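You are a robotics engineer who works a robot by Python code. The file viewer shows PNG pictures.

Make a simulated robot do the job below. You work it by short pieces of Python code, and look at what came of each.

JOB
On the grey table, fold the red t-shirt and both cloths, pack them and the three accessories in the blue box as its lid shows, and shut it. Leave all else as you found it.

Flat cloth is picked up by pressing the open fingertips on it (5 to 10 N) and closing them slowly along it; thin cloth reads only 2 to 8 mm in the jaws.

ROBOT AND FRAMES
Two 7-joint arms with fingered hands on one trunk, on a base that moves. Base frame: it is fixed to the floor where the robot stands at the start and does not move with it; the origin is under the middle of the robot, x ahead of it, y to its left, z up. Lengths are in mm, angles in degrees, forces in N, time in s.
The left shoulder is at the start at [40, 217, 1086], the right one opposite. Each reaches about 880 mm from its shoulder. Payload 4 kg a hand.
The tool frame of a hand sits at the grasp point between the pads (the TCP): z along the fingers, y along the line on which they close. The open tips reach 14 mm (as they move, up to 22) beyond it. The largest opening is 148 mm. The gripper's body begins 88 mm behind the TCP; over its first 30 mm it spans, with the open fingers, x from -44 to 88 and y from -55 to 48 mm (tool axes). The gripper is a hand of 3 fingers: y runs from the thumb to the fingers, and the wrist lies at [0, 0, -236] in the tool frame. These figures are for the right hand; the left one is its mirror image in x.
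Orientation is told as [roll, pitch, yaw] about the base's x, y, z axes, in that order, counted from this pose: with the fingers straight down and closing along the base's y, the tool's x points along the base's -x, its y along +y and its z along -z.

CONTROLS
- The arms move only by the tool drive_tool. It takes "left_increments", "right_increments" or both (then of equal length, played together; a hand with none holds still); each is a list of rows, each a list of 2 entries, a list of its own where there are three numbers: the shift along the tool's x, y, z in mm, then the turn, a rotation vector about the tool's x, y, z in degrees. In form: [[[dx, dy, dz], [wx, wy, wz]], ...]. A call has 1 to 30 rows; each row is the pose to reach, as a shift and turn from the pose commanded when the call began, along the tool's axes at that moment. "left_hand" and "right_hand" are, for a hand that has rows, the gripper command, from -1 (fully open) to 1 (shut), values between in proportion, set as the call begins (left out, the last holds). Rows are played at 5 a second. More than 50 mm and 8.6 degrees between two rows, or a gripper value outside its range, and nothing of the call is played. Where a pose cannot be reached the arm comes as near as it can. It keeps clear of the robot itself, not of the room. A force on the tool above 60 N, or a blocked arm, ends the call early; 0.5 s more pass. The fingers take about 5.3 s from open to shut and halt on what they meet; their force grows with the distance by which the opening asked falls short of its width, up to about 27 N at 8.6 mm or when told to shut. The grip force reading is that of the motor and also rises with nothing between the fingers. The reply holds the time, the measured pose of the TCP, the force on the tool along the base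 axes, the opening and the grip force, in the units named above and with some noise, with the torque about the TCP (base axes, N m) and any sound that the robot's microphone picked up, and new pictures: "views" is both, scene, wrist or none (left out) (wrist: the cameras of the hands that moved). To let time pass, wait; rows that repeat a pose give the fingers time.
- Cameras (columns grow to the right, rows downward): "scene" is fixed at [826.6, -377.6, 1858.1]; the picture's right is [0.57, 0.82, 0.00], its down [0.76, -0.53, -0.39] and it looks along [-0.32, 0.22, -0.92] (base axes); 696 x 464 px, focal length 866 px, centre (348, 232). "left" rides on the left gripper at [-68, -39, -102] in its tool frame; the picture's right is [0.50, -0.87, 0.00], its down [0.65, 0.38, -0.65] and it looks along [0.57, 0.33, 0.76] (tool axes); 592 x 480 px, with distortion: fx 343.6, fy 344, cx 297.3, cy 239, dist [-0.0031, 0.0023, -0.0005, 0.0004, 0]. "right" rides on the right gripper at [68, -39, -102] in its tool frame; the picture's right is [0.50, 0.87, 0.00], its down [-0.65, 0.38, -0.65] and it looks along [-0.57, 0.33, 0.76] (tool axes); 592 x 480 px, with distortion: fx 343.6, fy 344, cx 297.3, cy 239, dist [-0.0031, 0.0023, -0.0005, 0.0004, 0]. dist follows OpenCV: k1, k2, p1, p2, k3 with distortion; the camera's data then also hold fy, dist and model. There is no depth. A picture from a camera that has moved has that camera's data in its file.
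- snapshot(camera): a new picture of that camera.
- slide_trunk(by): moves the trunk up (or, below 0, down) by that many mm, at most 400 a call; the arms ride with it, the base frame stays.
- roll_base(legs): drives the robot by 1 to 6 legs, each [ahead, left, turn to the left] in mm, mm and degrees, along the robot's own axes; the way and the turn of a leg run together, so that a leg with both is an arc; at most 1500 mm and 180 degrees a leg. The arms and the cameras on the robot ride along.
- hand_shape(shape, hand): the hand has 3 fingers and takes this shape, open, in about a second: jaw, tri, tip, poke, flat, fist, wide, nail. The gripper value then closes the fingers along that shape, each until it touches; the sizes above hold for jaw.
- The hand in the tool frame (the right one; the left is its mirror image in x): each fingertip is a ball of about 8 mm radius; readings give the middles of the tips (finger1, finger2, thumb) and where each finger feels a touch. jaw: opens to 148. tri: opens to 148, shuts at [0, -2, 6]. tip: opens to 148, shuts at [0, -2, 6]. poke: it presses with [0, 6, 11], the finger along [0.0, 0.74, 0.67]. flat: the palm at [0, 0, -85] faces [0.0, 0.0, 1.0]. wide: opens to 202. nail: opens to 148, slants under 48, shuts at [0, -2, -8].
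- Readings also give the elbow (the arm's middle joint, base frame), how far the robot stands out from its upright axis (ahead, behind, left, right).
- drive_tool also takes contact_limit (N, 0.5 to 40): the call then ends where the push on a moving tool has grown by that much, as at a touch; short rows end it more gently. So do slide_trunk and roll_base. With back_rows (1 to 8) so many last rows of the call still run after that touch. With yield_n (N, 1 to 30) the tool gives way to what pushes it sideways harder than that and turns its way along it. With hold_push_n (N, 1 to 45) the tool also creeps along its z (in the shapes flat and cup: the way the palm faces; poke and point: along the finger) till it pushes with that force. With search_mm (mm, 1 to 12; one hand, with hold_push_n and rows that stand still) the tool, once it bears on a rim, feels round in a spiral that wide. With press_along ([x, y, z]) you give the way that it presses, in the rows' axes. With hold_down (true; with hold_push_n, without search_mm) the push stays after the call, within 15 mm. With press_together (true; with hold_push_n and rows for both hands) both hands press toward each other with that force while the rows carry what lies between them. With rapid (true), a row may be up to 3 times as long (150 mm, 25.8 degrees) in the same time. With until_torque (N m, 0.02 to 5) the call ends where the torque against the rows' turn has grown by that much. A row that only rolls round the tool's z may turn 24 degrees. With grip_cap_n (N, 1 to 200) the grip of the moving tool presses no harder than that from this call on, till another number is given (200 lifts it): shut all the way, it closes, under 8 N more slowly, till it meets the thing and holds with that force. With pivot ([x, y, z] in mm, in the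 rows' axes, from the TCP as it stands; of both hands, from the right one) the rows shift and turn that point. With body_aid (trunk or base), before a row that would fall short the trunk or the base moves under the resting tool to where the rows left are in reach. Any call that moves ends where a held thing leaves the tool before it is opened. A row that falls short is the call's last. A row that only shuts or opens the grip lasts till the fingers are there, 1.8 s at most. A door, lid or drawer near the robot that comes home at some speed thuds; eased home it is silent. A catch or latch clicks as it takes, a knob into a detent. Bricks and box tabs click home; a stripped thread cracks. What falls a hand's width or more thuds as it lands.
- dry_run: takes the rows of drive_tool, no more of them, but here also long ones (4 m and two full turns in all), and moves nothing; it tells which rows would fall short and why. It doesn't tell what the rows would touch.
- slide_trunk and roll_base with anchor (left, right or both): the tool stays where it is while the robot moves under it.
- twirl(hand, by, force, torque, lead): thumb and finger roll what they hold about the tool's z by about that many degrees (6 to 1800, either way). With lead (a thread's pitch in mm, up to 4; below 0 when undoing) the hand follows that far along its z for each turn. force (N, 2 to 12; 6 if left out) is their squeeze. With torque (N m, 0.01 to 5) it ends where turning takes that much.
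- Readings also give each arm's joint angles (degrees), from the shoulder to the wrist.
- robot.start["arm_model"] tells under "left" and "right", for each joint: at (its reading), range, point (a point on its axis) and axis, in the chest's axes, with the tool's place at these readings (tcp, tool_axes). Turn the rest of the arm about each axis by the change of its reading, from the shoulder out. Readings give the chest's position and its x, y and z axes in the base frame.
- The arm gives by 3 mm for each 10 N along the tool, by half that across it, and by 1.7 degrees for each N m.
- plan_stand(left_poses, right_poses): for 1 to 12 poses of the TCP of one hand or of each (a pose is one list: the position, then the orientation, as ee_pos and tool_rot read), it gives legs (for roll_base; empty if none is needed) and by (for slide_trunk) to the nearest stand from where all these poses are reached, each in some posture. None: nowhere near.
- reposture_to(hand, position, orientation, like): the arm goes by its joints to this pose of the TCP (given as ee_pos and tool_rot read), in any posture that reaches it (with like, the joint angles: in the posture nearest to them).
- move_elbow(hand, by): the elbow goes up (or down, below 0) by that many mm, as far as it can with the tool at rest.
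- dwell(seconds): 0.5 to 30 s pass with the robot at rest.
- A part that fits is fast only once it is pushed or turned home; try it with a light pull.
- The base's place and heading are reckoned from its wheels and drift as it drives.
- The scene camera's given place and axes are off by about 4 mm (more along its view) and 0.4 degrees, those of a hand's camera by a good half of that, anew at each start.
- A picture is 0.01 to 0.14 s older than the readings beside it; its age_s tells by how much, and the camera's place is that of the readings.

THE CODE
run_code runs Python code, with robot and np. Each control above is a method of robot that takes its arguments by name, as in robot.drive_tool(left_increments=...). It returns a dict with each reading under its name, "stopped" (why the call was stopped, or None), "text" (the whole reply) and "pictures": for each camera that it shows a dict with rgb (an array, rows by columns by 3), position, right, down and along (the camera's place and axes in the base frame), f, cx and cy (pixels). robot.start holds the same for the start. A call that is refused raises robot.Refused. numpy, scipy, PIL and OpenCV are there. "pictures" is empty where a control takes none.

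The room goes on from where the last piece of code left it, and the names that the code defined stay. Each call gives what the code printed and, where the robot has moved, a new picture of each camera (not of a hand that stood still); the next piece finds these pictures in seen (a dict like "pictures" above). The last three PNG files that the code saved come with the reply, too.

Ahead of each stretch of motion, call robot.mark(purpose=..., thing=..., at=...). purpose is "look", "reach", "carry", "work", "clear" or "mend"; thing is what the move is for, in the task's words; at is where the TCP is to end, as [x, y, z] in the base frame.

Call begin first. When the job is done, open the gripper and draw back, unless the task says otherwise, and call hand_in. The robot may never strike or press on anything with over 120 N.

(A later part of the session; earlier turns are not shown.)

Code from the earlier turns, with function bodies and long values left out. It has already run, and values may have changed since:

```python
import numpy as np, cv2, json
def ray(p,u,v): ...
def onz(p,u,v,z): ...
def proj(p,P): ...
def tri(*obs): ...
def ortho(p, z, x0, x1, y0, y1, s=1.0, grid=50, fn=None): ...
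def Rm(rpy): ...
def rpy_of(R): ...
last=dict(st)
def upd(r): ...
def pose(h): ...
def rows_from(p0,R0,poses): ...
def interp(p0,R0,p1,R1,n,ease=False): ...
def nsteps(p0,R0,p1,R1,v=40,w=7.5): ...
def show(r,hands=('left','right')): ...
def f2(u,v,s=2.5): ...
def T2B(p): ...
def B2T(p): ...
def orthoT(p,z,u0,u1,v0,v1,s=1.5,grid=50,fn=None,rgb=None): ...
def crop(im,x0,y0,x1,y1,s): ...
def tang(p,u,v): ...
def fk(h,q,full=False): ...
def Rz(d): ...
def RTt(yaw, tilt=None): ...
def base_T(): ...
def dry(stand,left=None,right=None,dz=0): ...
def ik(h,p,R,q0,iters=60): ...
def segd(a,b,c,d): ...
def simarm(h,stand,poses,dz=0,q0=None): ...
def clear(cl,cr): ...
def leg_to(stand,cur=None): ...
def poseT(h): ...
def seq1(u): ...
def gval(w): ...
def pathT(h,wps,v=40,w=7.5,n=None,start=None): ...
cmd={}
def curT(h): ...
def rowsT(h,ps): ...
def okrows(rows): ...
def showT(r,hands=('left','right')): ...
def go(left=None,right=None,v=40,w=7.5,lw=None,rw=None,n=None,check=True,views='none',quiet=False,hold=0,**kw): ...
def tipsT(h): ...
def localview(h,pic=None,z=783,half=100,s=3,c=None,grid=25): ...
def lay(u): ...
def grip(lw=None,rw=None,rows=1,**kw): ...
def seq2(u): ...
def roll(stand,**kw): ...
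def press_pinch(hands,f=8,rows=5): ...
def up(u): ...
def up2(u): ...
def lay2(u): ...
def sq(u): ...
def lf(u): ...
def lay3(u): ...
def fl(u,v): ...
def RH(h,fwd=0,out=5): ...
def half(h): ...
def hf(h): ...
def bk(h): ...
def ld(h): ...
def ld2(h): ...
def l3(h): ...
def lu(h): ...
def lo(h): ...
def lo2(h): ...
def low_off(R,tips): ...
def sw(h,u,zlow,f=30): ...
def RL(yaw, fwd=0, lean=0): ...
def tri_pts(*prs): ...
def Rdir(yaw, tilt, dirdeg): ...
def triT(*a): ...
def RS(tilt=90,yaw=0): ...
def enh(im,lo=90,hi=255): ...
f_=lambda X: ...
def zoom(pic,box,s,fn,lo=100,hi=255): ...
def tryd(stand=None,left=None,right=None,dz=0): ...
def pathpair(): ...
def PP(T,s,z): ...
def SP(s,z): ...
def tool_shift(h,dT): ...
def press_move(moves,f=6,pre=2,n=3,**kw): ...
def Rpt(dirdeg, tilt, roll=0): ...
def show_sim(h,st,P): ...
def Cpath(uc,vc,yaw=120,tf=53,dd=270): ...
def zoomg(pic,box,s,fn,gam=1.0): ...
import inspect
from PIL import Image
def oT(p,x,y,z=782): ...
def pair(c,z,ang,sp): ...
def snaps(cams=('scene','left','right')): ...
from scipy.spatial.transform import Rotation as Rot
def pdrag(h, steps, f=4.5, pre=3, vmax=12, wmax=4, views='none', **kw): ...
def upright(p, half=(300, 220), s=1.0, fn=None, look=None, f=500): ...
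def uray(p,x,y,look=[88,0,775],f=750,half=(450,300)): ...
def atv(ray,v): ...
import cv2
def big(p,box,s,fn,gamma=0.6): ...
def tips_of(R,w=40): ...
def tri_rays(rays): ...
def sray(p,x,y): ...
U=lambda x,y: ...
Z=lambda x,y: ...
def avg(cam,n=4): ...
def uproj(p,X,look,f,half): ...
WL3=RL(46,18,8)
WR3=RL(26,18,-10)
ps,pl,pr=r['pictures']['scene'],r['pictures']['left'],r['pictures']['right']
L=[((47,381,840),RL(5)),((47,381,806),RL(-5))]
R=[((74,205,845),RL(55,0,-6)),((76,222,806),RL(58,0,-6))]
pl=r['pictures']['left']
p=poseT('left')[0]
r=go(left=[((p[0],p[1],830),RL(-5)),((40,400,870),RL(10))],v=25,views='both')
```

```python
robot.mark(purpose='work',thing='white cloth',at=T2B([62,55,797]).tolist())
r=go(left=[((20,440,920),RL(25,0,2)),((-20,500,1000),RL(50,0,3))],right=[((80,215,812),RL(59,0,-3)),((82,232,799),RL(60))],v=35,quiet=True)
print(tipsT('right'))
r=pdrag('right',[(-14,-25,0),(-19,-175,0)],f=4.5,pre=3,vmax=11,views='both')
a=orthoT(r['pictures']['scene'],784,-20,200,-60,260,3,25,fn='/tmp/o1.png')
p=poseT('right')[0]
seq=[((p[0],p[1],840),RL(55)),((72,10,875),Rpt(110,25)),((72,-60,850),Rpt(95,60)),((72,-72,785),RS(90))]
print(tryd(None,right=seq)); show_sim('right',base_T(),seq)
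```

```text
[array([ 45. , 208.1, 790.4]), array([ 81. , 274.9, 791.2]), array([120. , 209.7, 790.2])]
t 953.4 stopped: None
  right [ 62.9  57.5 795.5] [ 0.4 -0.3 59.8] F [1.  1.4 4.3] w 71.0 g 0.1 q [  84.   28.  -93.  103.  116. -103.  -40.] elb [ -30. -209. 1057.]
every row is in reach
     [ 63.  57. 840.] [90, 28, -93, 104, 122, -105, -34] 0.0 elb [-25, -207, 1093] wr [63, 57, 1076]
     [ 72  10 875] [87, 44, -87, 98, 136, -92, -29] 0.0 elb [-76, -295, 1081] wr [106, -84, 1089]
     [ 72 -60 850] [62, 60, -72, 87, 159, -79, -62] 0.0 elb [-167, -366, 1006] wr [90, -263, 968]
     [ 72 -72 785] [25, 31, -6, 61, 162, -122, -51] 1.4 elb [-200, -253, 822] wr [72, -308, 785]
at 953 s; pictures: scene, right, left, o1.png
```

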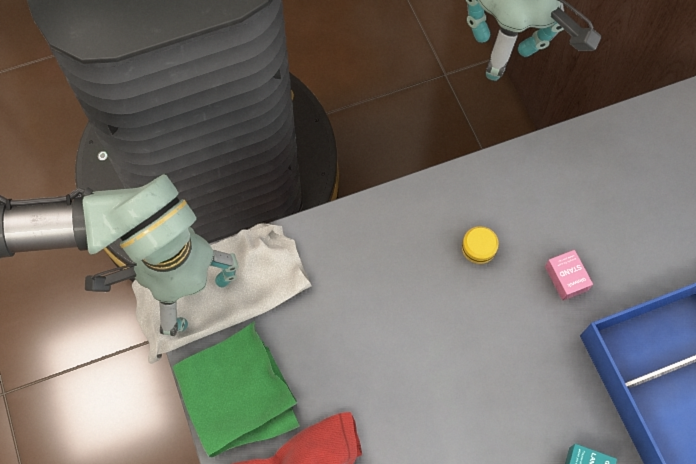

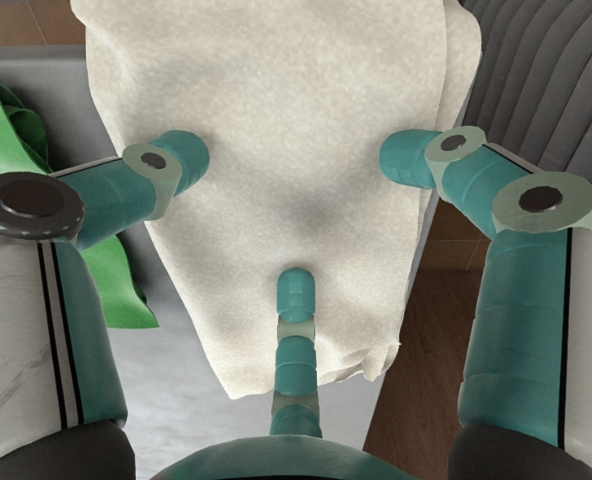

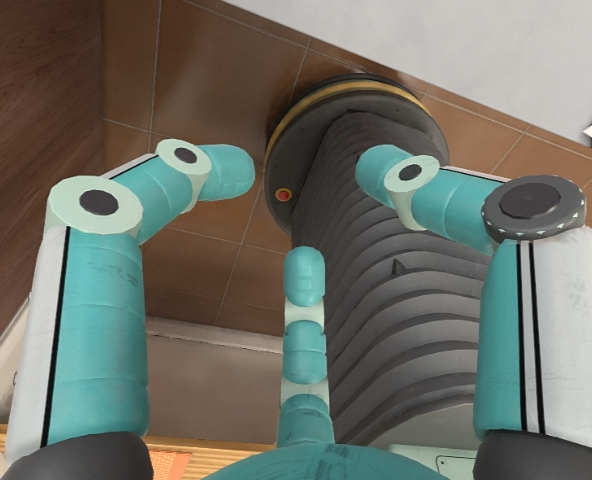

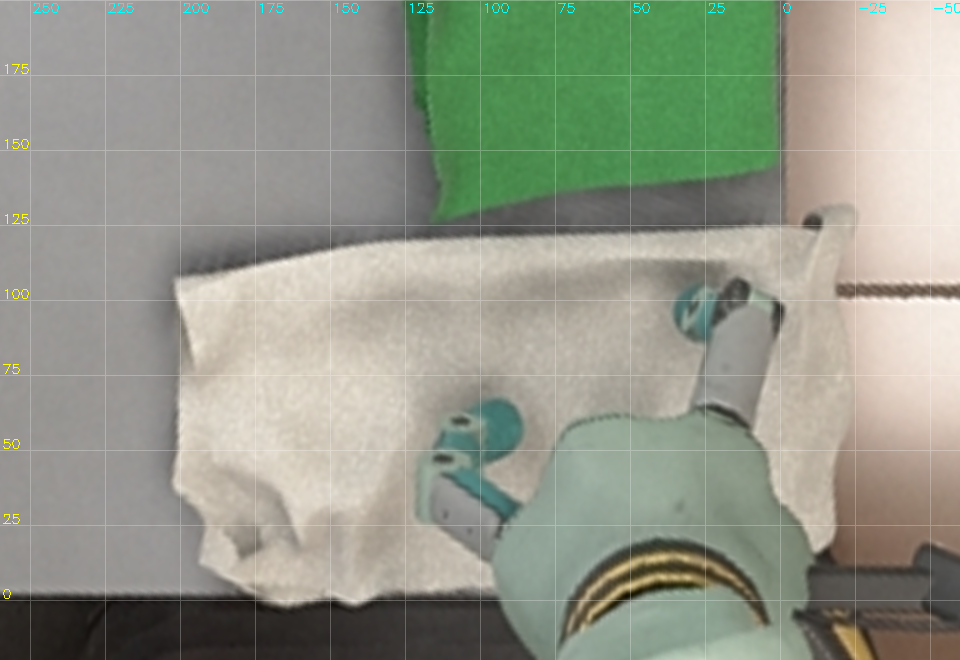

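```python
robot.mark(purpose='reach',thing='white cloth',at=T2B([68,-72,785]).tolist())
p=poseT('right')[0]
r=go(right=[((p[0],p[1],840),RL(58)),((60,-60,930),Rpt(120,25)),((55,-150,940),Rpt(100,45))],rw=80,v=40,w=8)
def rpyB(R):
    # table-frame tool matrix -> [roll,pitch,yaw] as the robot tells it
    o=T2B([0,0,0]); M=np.column_stack([T2B(e)-o for e in np.eye(3)])
    R0=np.diag([-1.,1,-1])
    return Rot.from_matrix(M@R@R0.T).as_euler('xyz',degrees=True)
print(rpyB(poseT('right')[1]), {k:v for k,v in last.items() if 'rot' in k})
```

```text
t 957.1 stopped: None
  right [  54.1 -150.2  937.4] [45.  -0.3 10. ] F [ 1.  -1.  -2.7] w 80.5 g 0.0 q [  87.   67.  -83.   88.  164. -101.  -47.] elb [-189. -393. 1088.]
[45.  -0.3 -3.8] {'left_tool_rot': [-1.4, 2.1, 36.4], 'right_tool_rot': [45.0, -0.3, -3.8]}
at 957 s; pictures: scene, right
```

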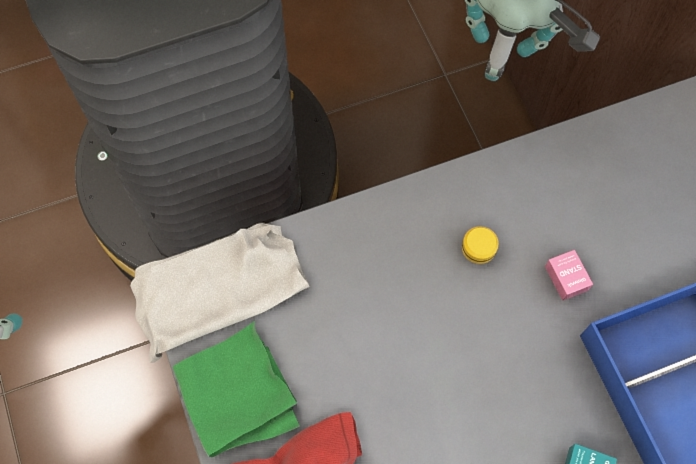

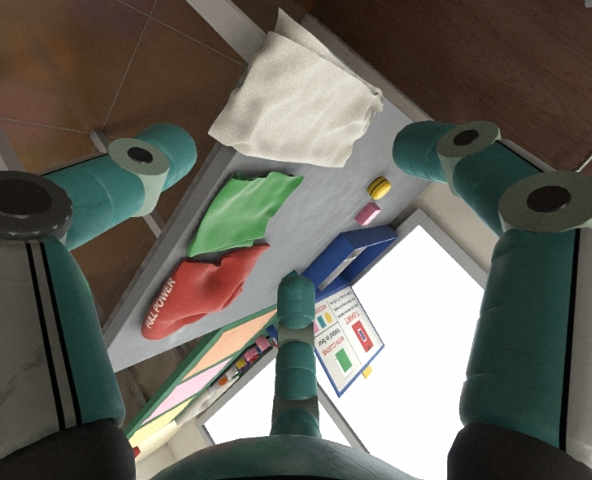

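```python
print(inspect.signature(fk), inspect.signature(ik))
q0=np.array(last['right_joints'] if 'right_joints' in last else [v for k,v in last.items() if 'right' in k and 'joint' in k][0],float); print(q0,[k for k in last if 'chest' in k])
o=fk('right',q0); print(type(o),len(o),[np.shape(x) for x in o])
```

```text
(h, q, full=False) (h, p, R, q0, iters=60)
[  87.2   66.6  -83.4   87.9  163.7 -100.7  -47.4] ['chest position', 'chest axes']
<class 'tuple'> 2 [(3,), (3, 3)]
at 957 s; pictures: none, as the robot has not moved
```

```python
def chest2T(p):
    C=np.array(last['chest position'],float); A=np.array(last['chest axes'],float)
    return B2T(C+A.T@np.array(p))
print(chest2T(fk('right',q0)[0]).round(0), poseT('right')[0])
tgt=((60,-130,880),RS(70))
sol=simarm('right',base_T(),[tgt],q0=np.array([45,52,-40,80,-80,98,70.]))
q1=np.array(sol[-1][0]); print(q1.round(0),sol[-1][1])
for t in np.linspace(0,1,11):
    print(round(t,1),chest2T(fk('right',q0+(q1-q0)*t)[0]).round(0))
```

```text
[  50. -149.  941.] [  54.1 -150.2  937.4]
[ 37.  61. -35.  82. -74.  97.  67.] 0.012728717844867267
0.0 [  50. -149.  941.]
0.1 [ 131. -173.  912.]
0.2 [ 210. -210.  913.]
0.3 [ 271. -244.  946.]
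0.4 [ 304. -260.  999.]
0.5 [ 304. -248. 1052.]
0.6 [ 275. -213. 1081.]
0.7 [ 227. -167. 1074.]
0.8 [ 170. -131. 1028.]
0.9 [ 111. -118.  956.]
1.0 [  54. -135.  878.]
at 957 s; pictures: none, as the robot has not moved
```

```python
try:
    r=robot.reposture_to(hand='right',position=T2B(tgt[0]).tolist(),orientation=rpyB(tgt[1]).tolist(),like=q1.tolist())
    upd(r); cmd.pop('right',None); showT(r,['right'])
    ok=True
except robot.Refused as e:
    print('refused',e); ok=False
```

```text
t 963.8 stopped: None
  right [  60.  -129.7  879.7] [70.   0.2  0. ] F [ 2.2 -1.8 -2.9] w 80.5 g 0.0 q [ 39.  61. -36.  83. -73.  96.  68.] elb [-221. -380.  957.]
at 964 s; pictures: scene, right
```

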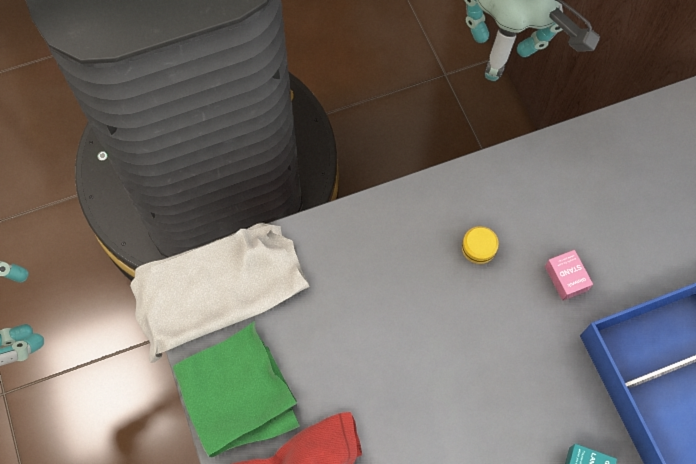

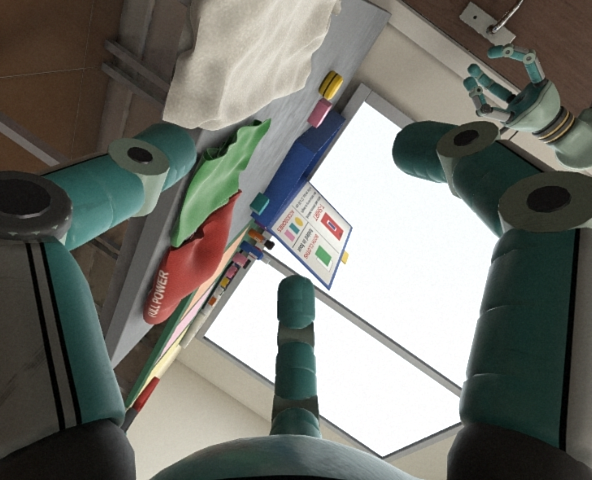

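```python
pr0=seen['right']
r=go(right=[((66,-80,782),RS(90))],v=30,w=7,views='both')
pr=r['pictures']['right']
upright(pr,(450,300),fn='/tmp/z1.png',look=[68,0,765],f=750)
upright(pr0,(450,300),fn='/tmp/z2.png',look=[68,0,765],f=1000)
print(B2T(pr['position']),B2T(pr0['position']),tipsT('right'))
```

```text
t 965.3 stopped: None
  right [ 66.  -79.8 782.5] [90.  -0.1  0.2] F [ 2.7 -2.  -2.6] w 80.5 g 0.0 q [ 31.  44. -38.  62. -66. 103.  43.] elb [-202. -313.  871.]
[  -1.9 -181.5  743.3] [  -8.3 -238.5  878.1] [array([ 24.7, -74.3, 806.8]), array([108.2, -73.9, 806.7]), array([ 66. , -75. , 734.4])]
at 965 s; pictures: scene, right, z1.png, z2.png
```

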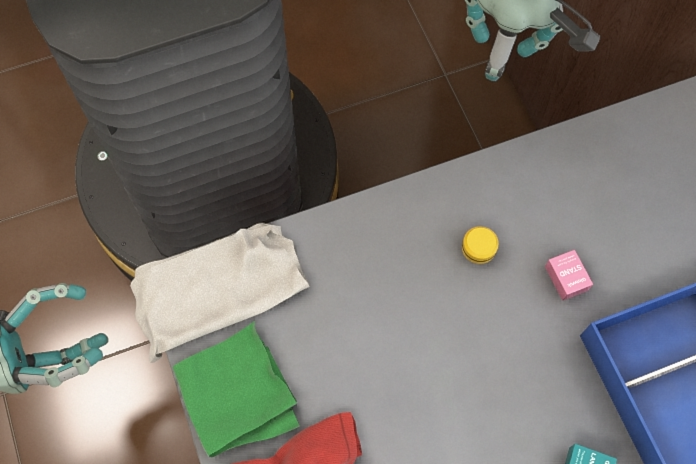

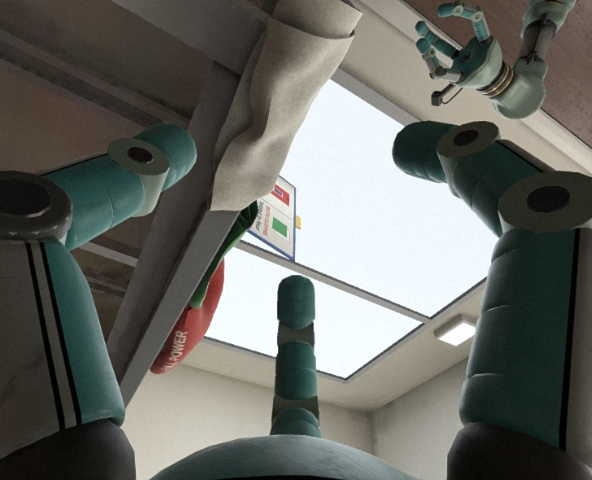

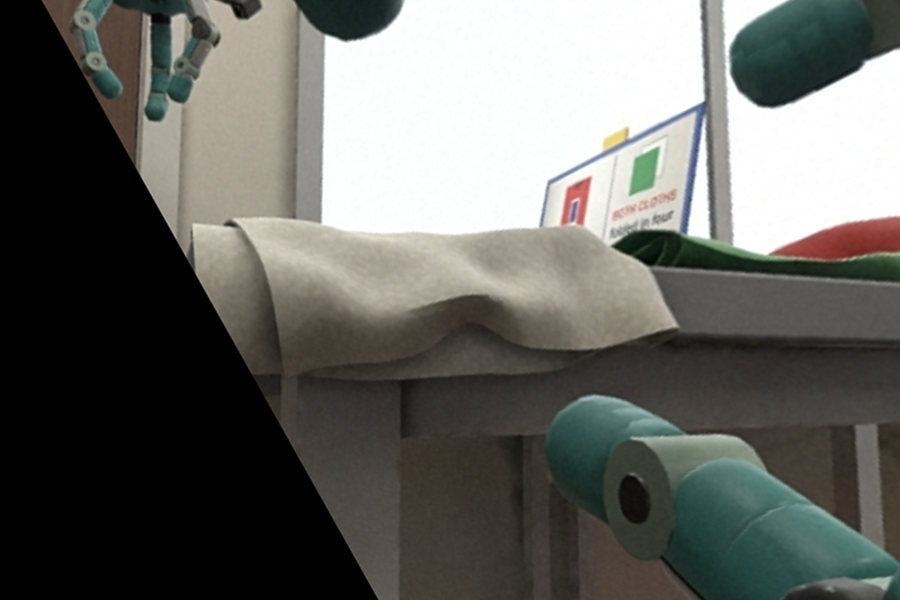

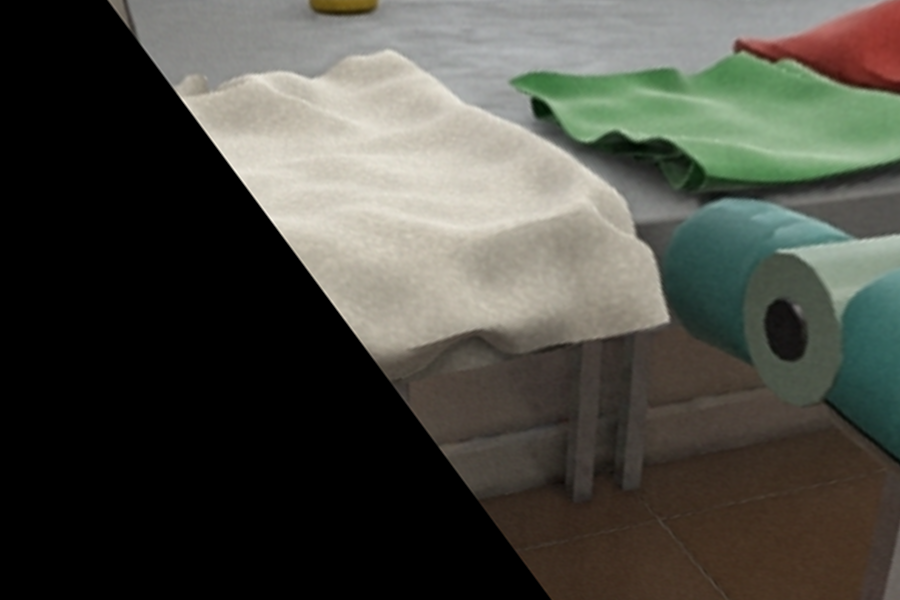

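```python
UL=lambda x,y:uray(pr,x,y,look=[68,0,765],f=750); UH=lambda x,y:uray(pr0,x,y,look=[68,0,765],f=1000)
print('leg edge',tri_rays([UL(401,420),UH(409,405)]))
for nm,U_,pts in [('low',UL,[(370,380),(450,377),(540,371),(678,328),(283,372),(480,325)]),('high',UH,[(410,380),(450,372),(510,356),(668,322),(480,332)])]:
    for x,y in pts: print(nm,(x,y),[tuple(atv(U_(x,y),v)[[0,2]].tolist()) for v in (-20,-10,0,10,30,40)])
print('far corner',tri_rays([UL(678,328),UH(668,322)]))
```

```text
leg edge (array([ 55.2,  -0.3, 734.3]), [0.4, 0.4])
low (370, 380) [(41.4, 744.1), (44.1, 744.2), (46.8, 744.2), (49.4, 744.3), (54.8, 744.4), (57.5, 744.4)]
low (450, 377) [(60.3, 744.8), (64.2, 744.9), (68.0, 745.0), (71.8, 745.1), (79.5, 745.3), (83.4, 745.4)]
low (540, 371) [(83.5, 746.3), (88.8, 746.5), (94.1, 746.7), (99.4, 746.9), (110.0, 747.3), (115.2, 747.5)]
low (678, 328) [(124.3, 757.8), (132.1, 758.7), (139.9, 759.6), (147.7, 760.5), (163.3, 762.3), (171.2, 763.2)]
low (283, 372) [(22.4, 745.8), (23.9, 745.9), (25.4, 746.1), (26.9, 746.2), (30.0, 746.5), (31.5, 746.7)]
low (480, 325) [(67.9, 757.0), (72.2, 757.9), (76.5, 758.7), (80.8, 759.5), (89.4, 761.2), (93.8, 762.1)]
high (410, 380) [(50.8, 753.4), (53.5, 747.7), (56.2, 742.0), (58.9, 736.3), (64.3, 724.8), (67.0, 719.1)]
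high (450, 372) [(61.6, 753.9), (64.8, 748.3), (68.0, 742.6), (71.2, 736.9), (77.6, 725.5), (80.8, 719.8)]
high (510, 356) [(78.2, 756.0), (82.2, 750.4), (86.1, 744.8), (90.1, 739.2), (98.0, 728.0), (102.0, 722.4)]
high (668, 322) [(124.7, 759.2), (130.7, 753.7), (136.8, 748.3), (142.9, 742.8), (155.1, 731.9), (161.2, 726.5)]
high (480, 332) [(69.7, 764.3), (73.3, 759.1), (76.9, 753.9), (80.4, 748.7), (87.6, 738.3), (91.2, 733.0)]
far corner (array([126. , -17.8, 758. ]), [0.0, 0.0])
at 965 s; pictures: none, as the robot has not moved
```

```python
robot.mark(purpose='reach',thing='white cloth',at=T2B([70,-16,805]).tolist())
th=[(-30,730),(9,730),(8,744),(-3,747),(-10,758)]
r=go(right=[((70,v-5,z+48),RS(90)) for v,z in th],v=12,views='both')
print(tipsT('right'))
upright(r['pictures']['right'],(450,300),fn='/tmp/z1.png',look=[70,0,775],f=600)
```

```text
t 968.5 stopped: None
  right [ 69.7 -14.6 805.8] [89.9 -0.1  0.1] F [ 2.8 -2.  -3.5] w 80.5 g 0.0 q [ 30.  42. -36.  75. -64.  89.  57.] elb [-202. -302.  859.]
[array([ 28.3,  -9. , 830.1]), array([111.8,  -8.8, 830. ]), array([ 69.7,  -9.9, 757.7])]
at 969 s; pictures: scene, right, z1.png
```

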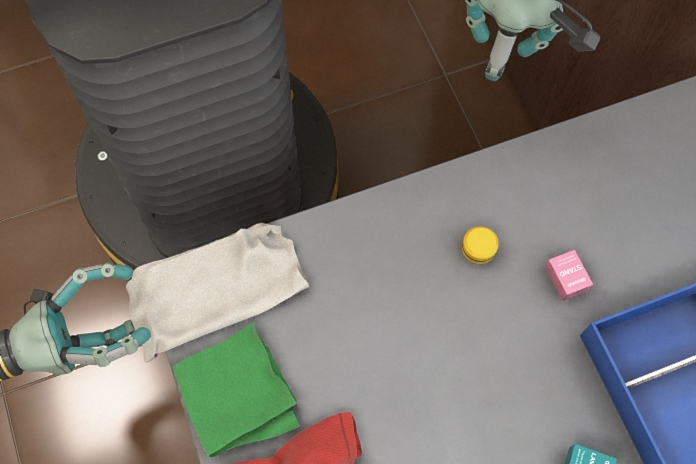

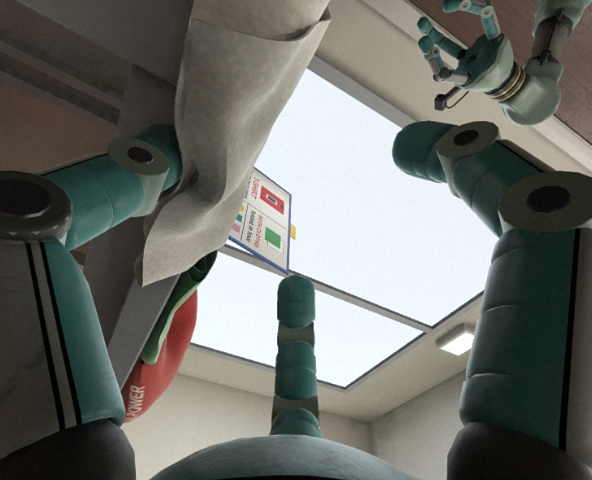

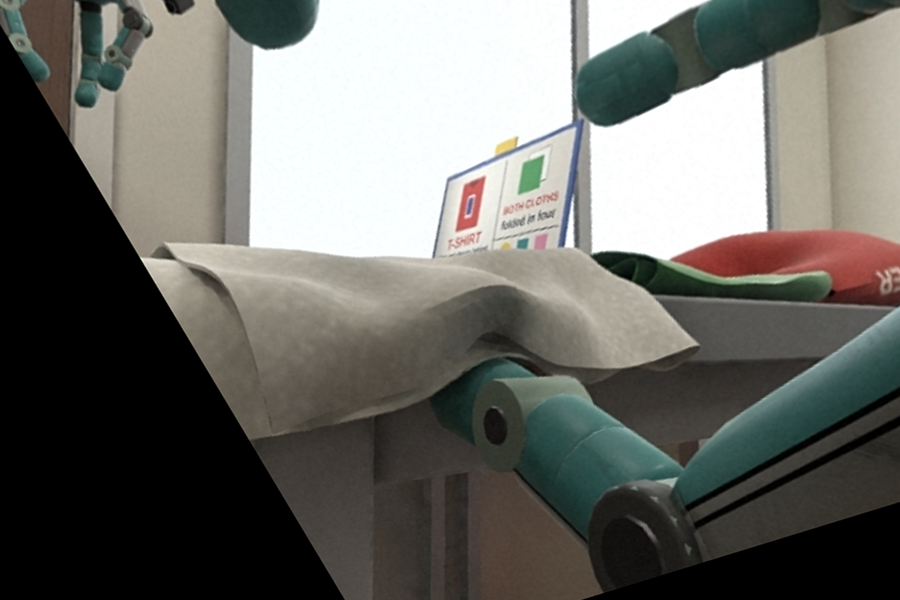

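```python
robot.mark(purpose='work',thing='white cloth',at=T2B([70,-13,794]).tolist())
rows=[[[0,-12*(i+1)/14,2*(i+1)/14],[0,0,0]] for i in range(14)]+[[[0,-12,2],[0,0,0]]]*2
r=robot.drive_tool(right_increments=rows,right_hand=1,views='both'); upd(r); cmd.pop('right',None); showT(r,['right'])
print(tipsT('right'))
upright(r['pictures']['right'],(450,300),fn='/tmp/z1.png',look=[70,-5,785],f=750)
zoom(r['pictures']['scene'],(60,210,340,400),3.2,'/tmp/z2.png',0)
```

```text
t 975.0 stopped: None
  right [ 70.5 -13.5 794.2] [89.9  0.   0.1] F [ 2.  -2.2 -3. ] w 0.0 g 26.9 q [ 30.  41. -37.  72. -65.  90.  55.] elb [-200. -297.  856.]
[array([ 65. ,  -6.9, 799.4]), array([ 75.6,  -6.5, 798.8]), array([ 70.4,  -6.1, 783.4])]
at 975 s; pictures: scene, right, z1.png, z2.png
```

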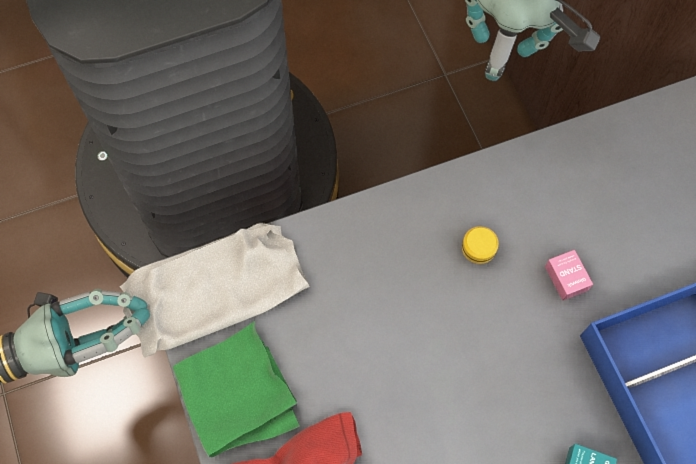

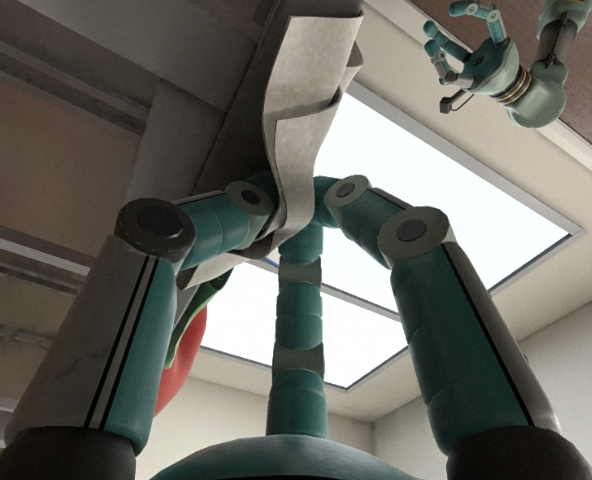

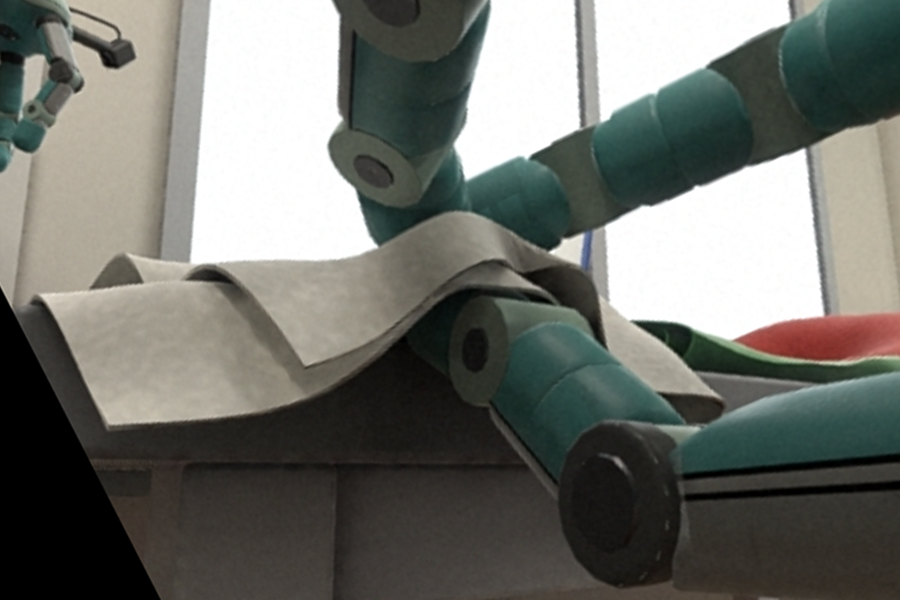

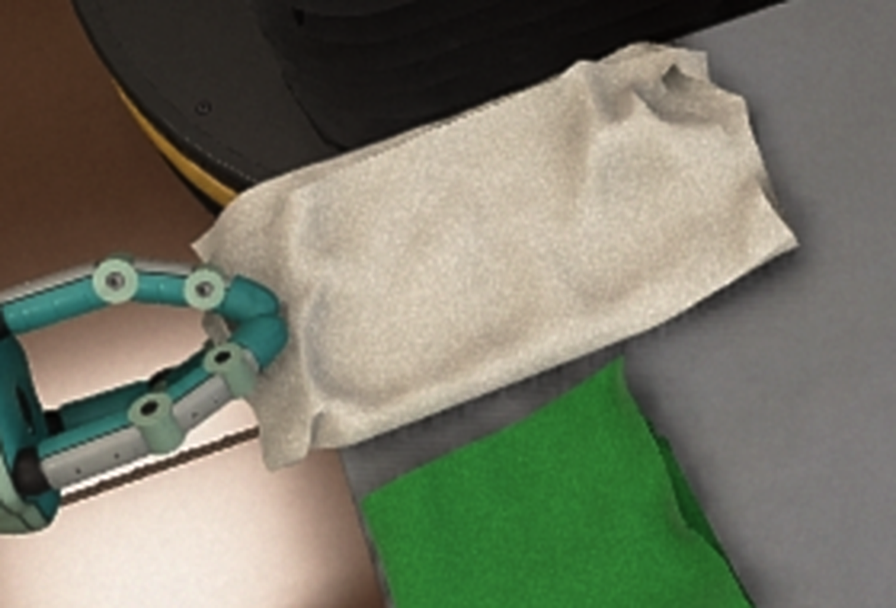

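```python
robot.mark(purpose='work',thing='white cloth',at=T2B([72,176,820]).tolist())
for t in (-42,-38,-34):
    seq=[((70,0,815),RS(75)),((70,38,852),RS(42)),((71,85,885),RS(5)),((72,128,876),RS(-18)),((72,158,850),RS(-31)),((72,176,820),RS(t))]
    tx=tryd(None,right=seq); print(t,tx[:150])
    if tx.startswith('every'): break
r=go(right=seq,v=14,w=6,views='both')
ps=r['pictures']['scene']
zoom(ps,(120,170,400,400),3.2,'/tmp/z2.png',0)
upright(r['pictures']['right'],(450,350),fn='/tmp/z1.png',look=[68,165,800],f=480)
```

```text
-42 every row is in reach
t 981.6 stopped: None
  right [ 71.7 176.2 820.3] [-42.1  -0.3  -0.3] F [ 2.9 -0.7 -0.2] w 0.0 g 27.0 q [  94.  -22. -122.   53. -130.  135.  111.] elb [ -45.   96. 1097.]
at 982 s; pictures: scene, right, z2.png, z1.png
```

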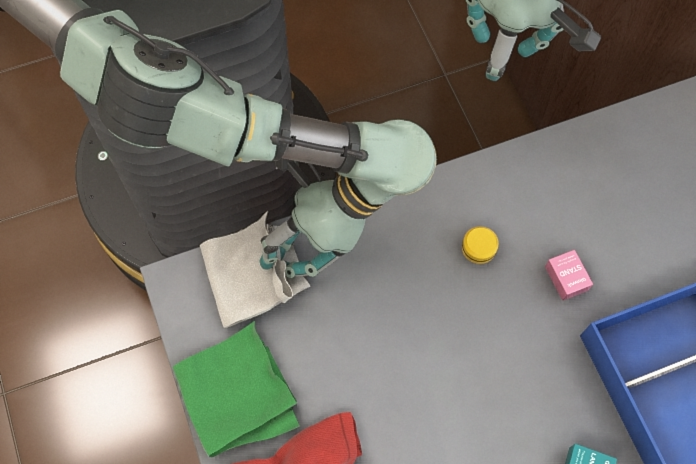

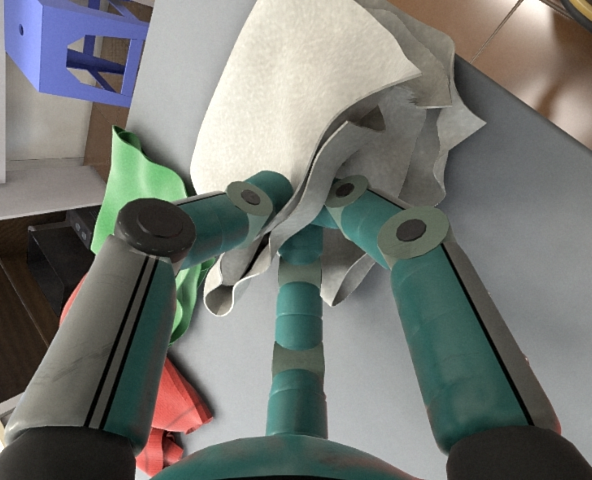

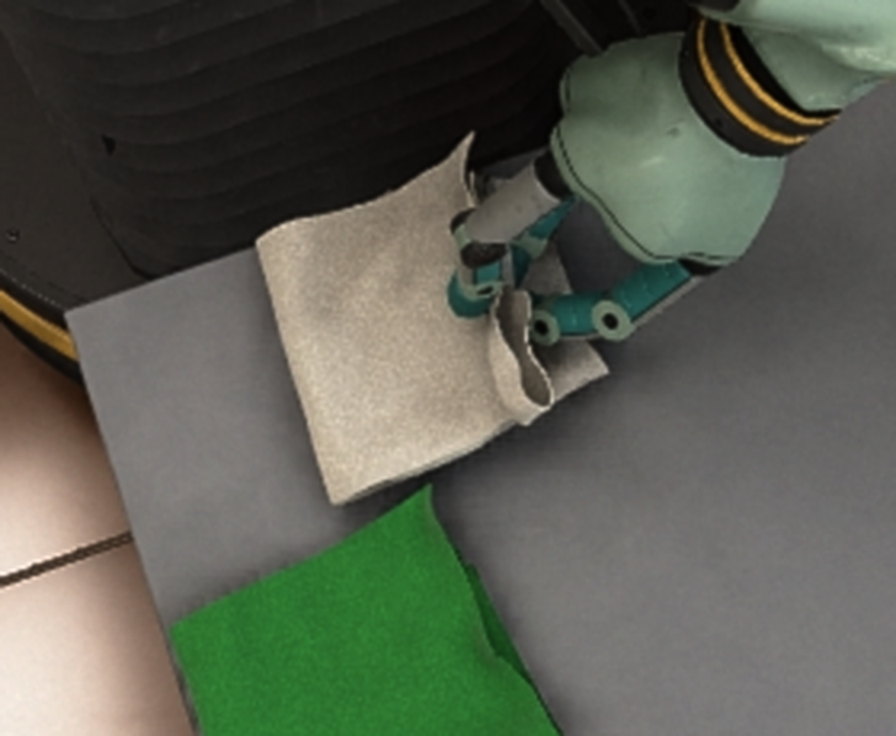

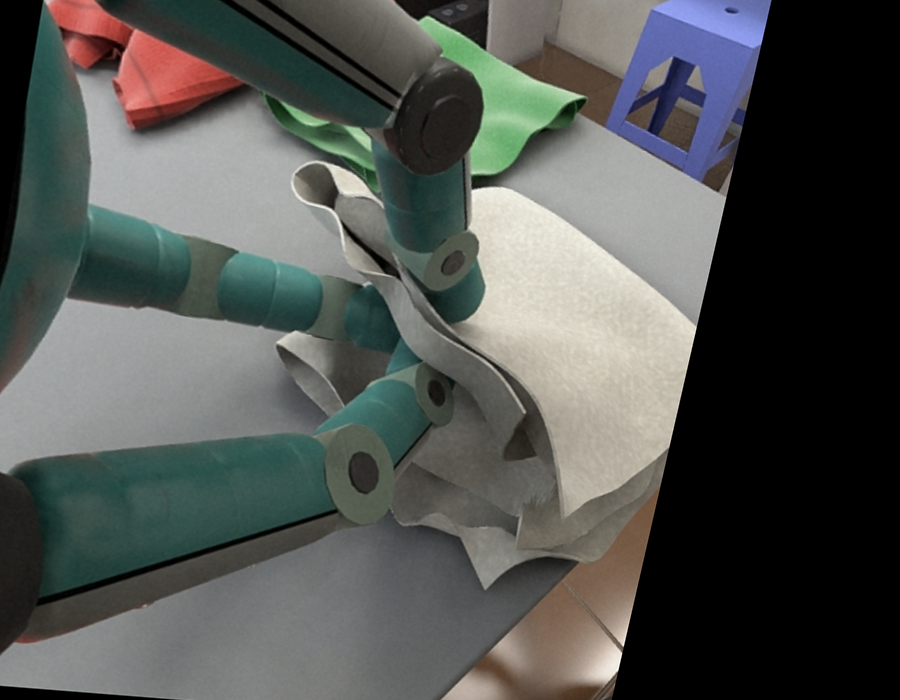

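```python
pr=r['pictures']['right']
U=lambda x,y:uray(pr,x,y,look=[68,165,800],f=480,half=(450,350)); Z=lambda x,y:sray(ps,120+(x+.5)/3.2-.5,170+(y+.5)/3.2-.5)
print('top far corner',tri_rays([U(305,168),Z(537,420)]))
print('bottom far corner',tri_rays([U(278,345),Z(608,372)]))
print('top near corner',tri_rays([U(565,516),Z(472,132)]))
print('fold',oT(ps,200.3,245.6,788),oT(ps,224.7,327,788))
```

```text
top far corner (array([132.6, 167. , 830.1]), [4.0, 4.0])
bottom far corner (array([109.5, 202. , 790.5]), [2.9, 2.9])
top near corner (array([  7.7, 181.6, 830. ]), [2.5, 2.5])
fold [  2.6  82.9 788. ] [121.4  78.5 788. ]
at 982 s; pictures: none, as the robot has not moved
```

```python
robot.mark(purpose='clear',thing='white cloth',at=T2B([70,225,900]).tolist())
r=grip(None,50,rows=2,views='scene')
zoom(r['pictures']['scene'],(120,170,400,400),3.2,'/tmp/z1.png',0)
r=go(right=[((72,198,820),RS(-32)),((72,225,824),RS(-20)),((72,240,850),RS(-12)),((90,215,905),RS(-3))],v=14,w=5,views='both')
ps=r['pictures']['scene']
zoom(ps,(120,170,400,400),3.2,'/tmp/z2.png',0)
Image.fromarray(localview('right',r['pictures']['right'],half=90,s=4,c=(70,140),z=790)).save('/tmp/z3.png')
```

```text
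t 982.8 stopped: None
  right [ 71.9 176.1 820.4] [-42.1  -0.3  -0.3] F [ 3.  -0.6 -0.2] w 51.6 g 0.0 q [  94.  -22. -122.   53. -130.  135.  111.] elb [ -45.   96. 1097.]
t 986.0 stopped: None
  right [ 89.4 215.1 905.6] [-3.  -0.4 -0.2] F [ 1.3 -0.1 -1.9] w 51.3 g 0.1 q [  94.    0.  -87.   76. -129.  120.  127.] elb [  -6.  -39. 1122.]
at 986 s; pictures: scene, right, z1.png, z2.png, z3.png
```

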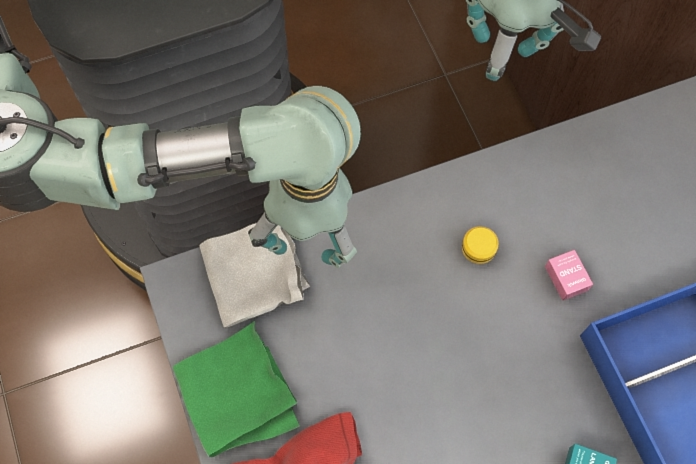

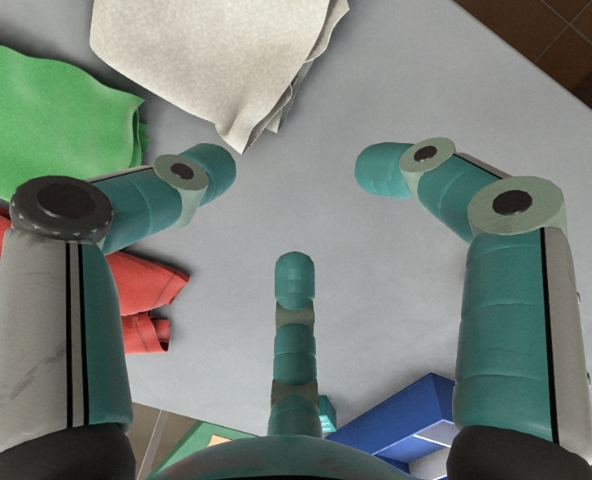

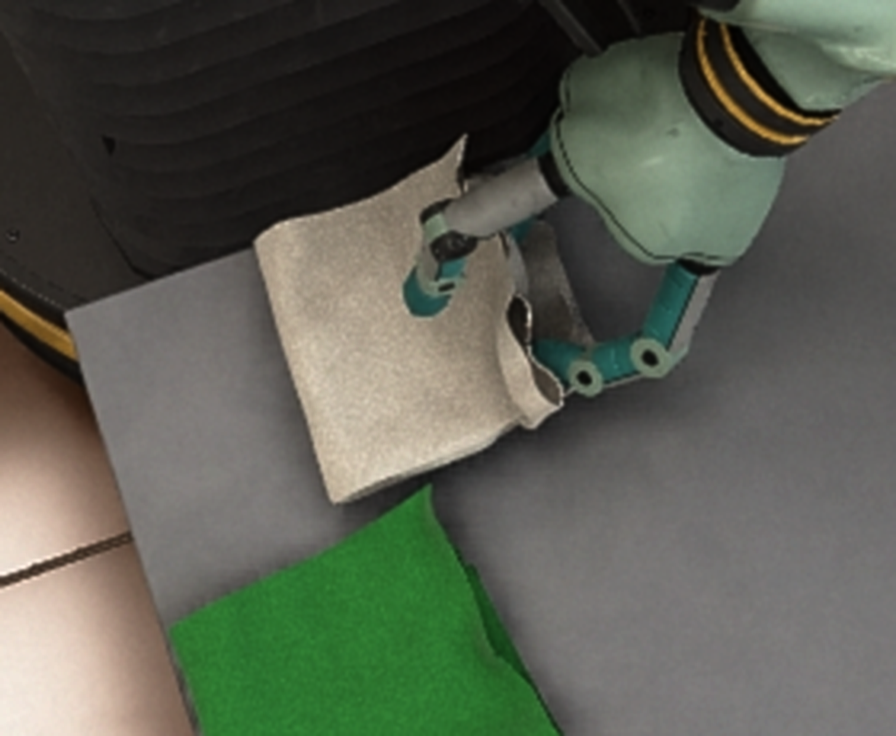

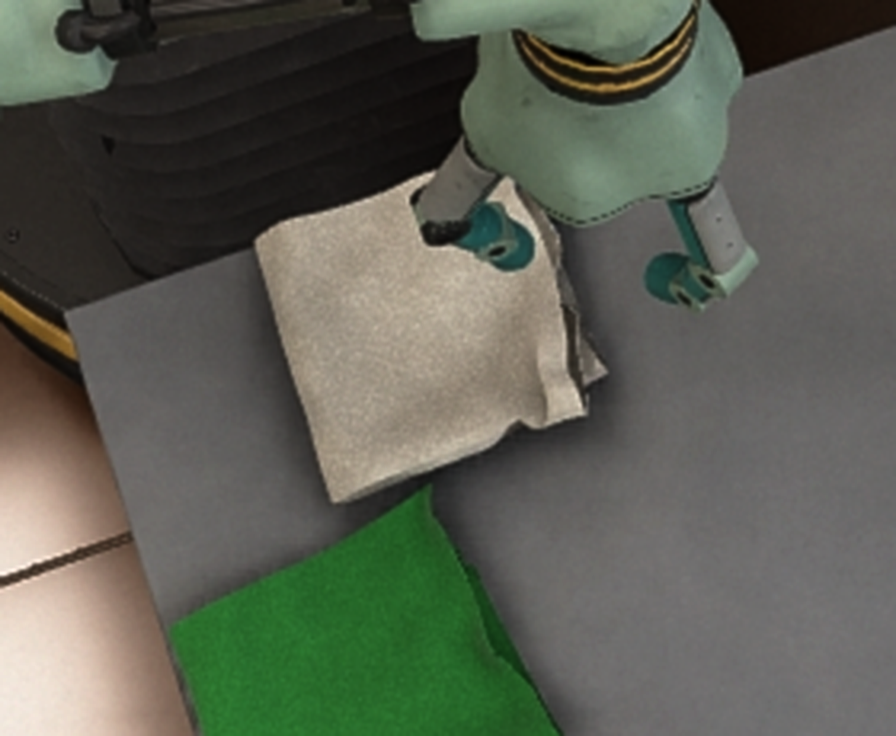

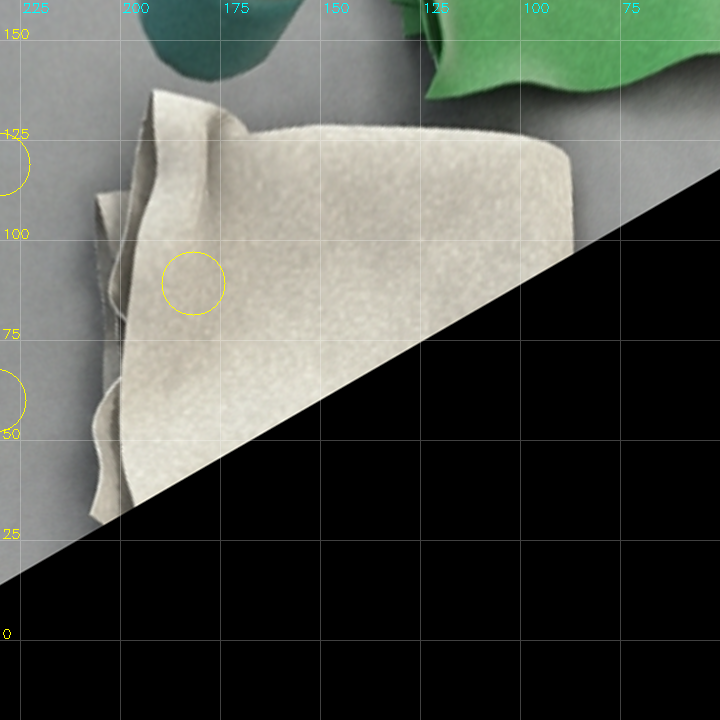

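```python
print({k:v for k,v in last.items() if 'stand' in k or 'out' in k or 'reach' in k or 'base' in k})
b=base_T()
for z in (150,250,350):
    print(z,[round(float(np.linalg.norm(oT(ps,x,y,z)[:2]-b[:2]))) for x,y in [(77,190),(85,228),(105,260),(135,280),(337,170),(330,130),(310,92)]])
print('shirt stand')
st=(-275,0,25)
seq=[((300,130,900),RL(0)),((366,130,810),RL(0)),((366,53,810),RL(0)),((366,30,880),RS(20)),((366,-80,860),RS(60)),((366,-120,790),RS(90)),((366,-18,800),RS(90)),((366,0,900),RS(50)),((330,40,1020),RS(0)),((300,60,1030),RL(90,15))]
print(tryd(st,right=seq)); show_sim('right',st,seq)
st2=(-275,480,25)
seq2=[((300,540,1030),RL(90,15)),((440,785,1010),RL(90,35)),((470,785,950),RL(90,40)),((430,785,880),RL(90,45)),((405,785,828),RL(90,50))]
print(tryd(st2,right=seq2)); show_sim('right',st2,seq2)
```

```text
{'stands out': [570.0, 280.0, 610.0, 280.0], "left joints allow a turn about the tool's z of": [140.0, -210.0], "right joints allow a turn about the tool's z of": [60.0, -300.0]}
150 [301, 295, 290, 278, 269, 281, 305]
250 [275, 286, 296, 297, 270, 263, 266]
350 [260, 287, 309, 320, 281, 256, 237]
shirt stand
every row is in reach
     [300 130 900] [91, 23, -85, 77, -129, 118, 129] 0.0 elb [219, -136, 1107] wr [300, 130, 1136]
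     [366 130 810] [83, 18, -86, 56, -130, 107, 119] 0.2 elb [212, -103, 1057] wr [366, 130, 1046]
     [366  53 810] [83, 31, -86, 70, -130, 107, 120] 0.0 elb [219, -184, 1056] wr [366, 53, 1046]
     [366  30 880] [80, 45, -71, 82, -120, 100, 120] 0.1 elb [205, -274, 1055] wr [366, -51, 1101]
     [366 -80 860] [43, 64, -42, 80, -75, 75, 88] 0.1 elb [115, -408, 982] wr [366, -284, 978]
     [ 366 -120  790] [32, 50, -35, 43, -57, 102, 38] 0.1 elb [108, -354, 899] wr [366, -356, 790]
     [366 -18 800] [32, 45, -33, 57, -54, 82, 53] 0.1 elb [109, -329, 879] wr [366, -254, 800]
     [366   0 900] [63, 59, -57, 86, -89, 74, 111] 0.1 elb [159, -365, 1016] wr [366, -180, 1051]
     [ 330   40 1020] [108, 33, -93, 76, -121, 126, 115] 0.0 elb [205, -203, 1197] wr [330, 40, 1256]
     [ 300   60 1030] [117, 34, -100, 96, -119, 111, 49] 0.0 elb [191, -214, 1234] wr [239, 60, 1258]
right hand would fall short: row 2, 3, 4 (row 2: the arm is stretched; short by 36.0 mm and 2.0 degrees; another posture of the arm reaches the last pose; with body_aid the robot looks for a place from which the rows are in reach)
     [ 300  540 1030] [116, 34, -99, 96, -120, 113, 49] 0.0 elb [193, 266, 1230] wr [239, 540, 1258]
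     [ 440  785 1010] [102, -13, -106, 20, -124, 89, 34] 17.9 elb [118, 550, 1161] wr [290, 767, 1197]
     [470 785 950] [95, -15, -114, 15, -121, 78, 39] 22.1 elb [118, 558, 1116] wr [304, 766, 1124]
     [430 785 880] [93, -12, -120, 34, -130, 75, 62] 0.1 elb [131, 544, 1099] wr [263, 785, 1047]
     [405 785 828] [90, -11, -126, 45, -139, 75, 80] 0.1 elb [134, 541, 1081] wr [224, 785, 979]
at 986 s; pictures: scene
```

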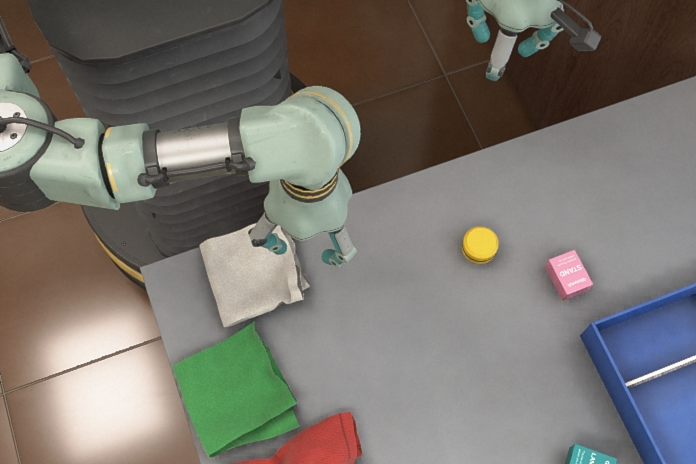

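```python
ps=avg('scene'); pl=avg('left')
a=np.clip(255*(ps['rgb'][:300,:360]/255)**0.55,0,255).astype('uint8')
im=cv2.resize(a,None,fx=3,fy=3,interpolation=cv2.INTER_CUBIC)
b=base_T(); c,s=np.cos(np.radians(b[2])),np.sin(np.radians(b[2]))
def projT(p,X):
    d=T2B(X)-np.array(p['position']); z=d@np.array(p['along'])
    return p['cx']+p['f']*(d@np.array(p['right']))/z, p['cy']+p['f']*(d@np.array(p['down']))/z
def body(x,y,z): return [b[0]+c*x-s*y,b[1]+s*x+c*y,z]
for z,col in ((780,(255,255,0)),(300,(0,255,255))):
    pts=[projT(ps,body(x,y,z)) for x,y in [(0,-150),(225,-150),(225,150),(0,150)]]
    cv2.polylines(im,[np.int32(np.array(pts)*3)],False,col,1)
Image.fromarray(im).save('/tmp/z1.png')
a=np.clip(255*(pl['rgb']/255)**0.6,0,255).astype('uint8'); im=cv2.resize(a,None,fx=1.8,fy=1.8,interpolation=cv2.INTER_CUBIC)
for z,col in ((780,(255,255,0)),(300,(0,255,255))):
    pts=[projT(pl,body(x,y,z)) for x,y in [(0,-150),(225,-150),(225,150),(0,150)]]
    cv2.polylines(im,[np.int32(np.array(pts)*1.8)],False,col,1)
Image.fromarray(im).save('/tmp/z2.png'); print(B2T(ps['position']))
```

```text
[ 475.3  111.6 1858.1]
at 986 s; pictures: z1.png, z2.png
```

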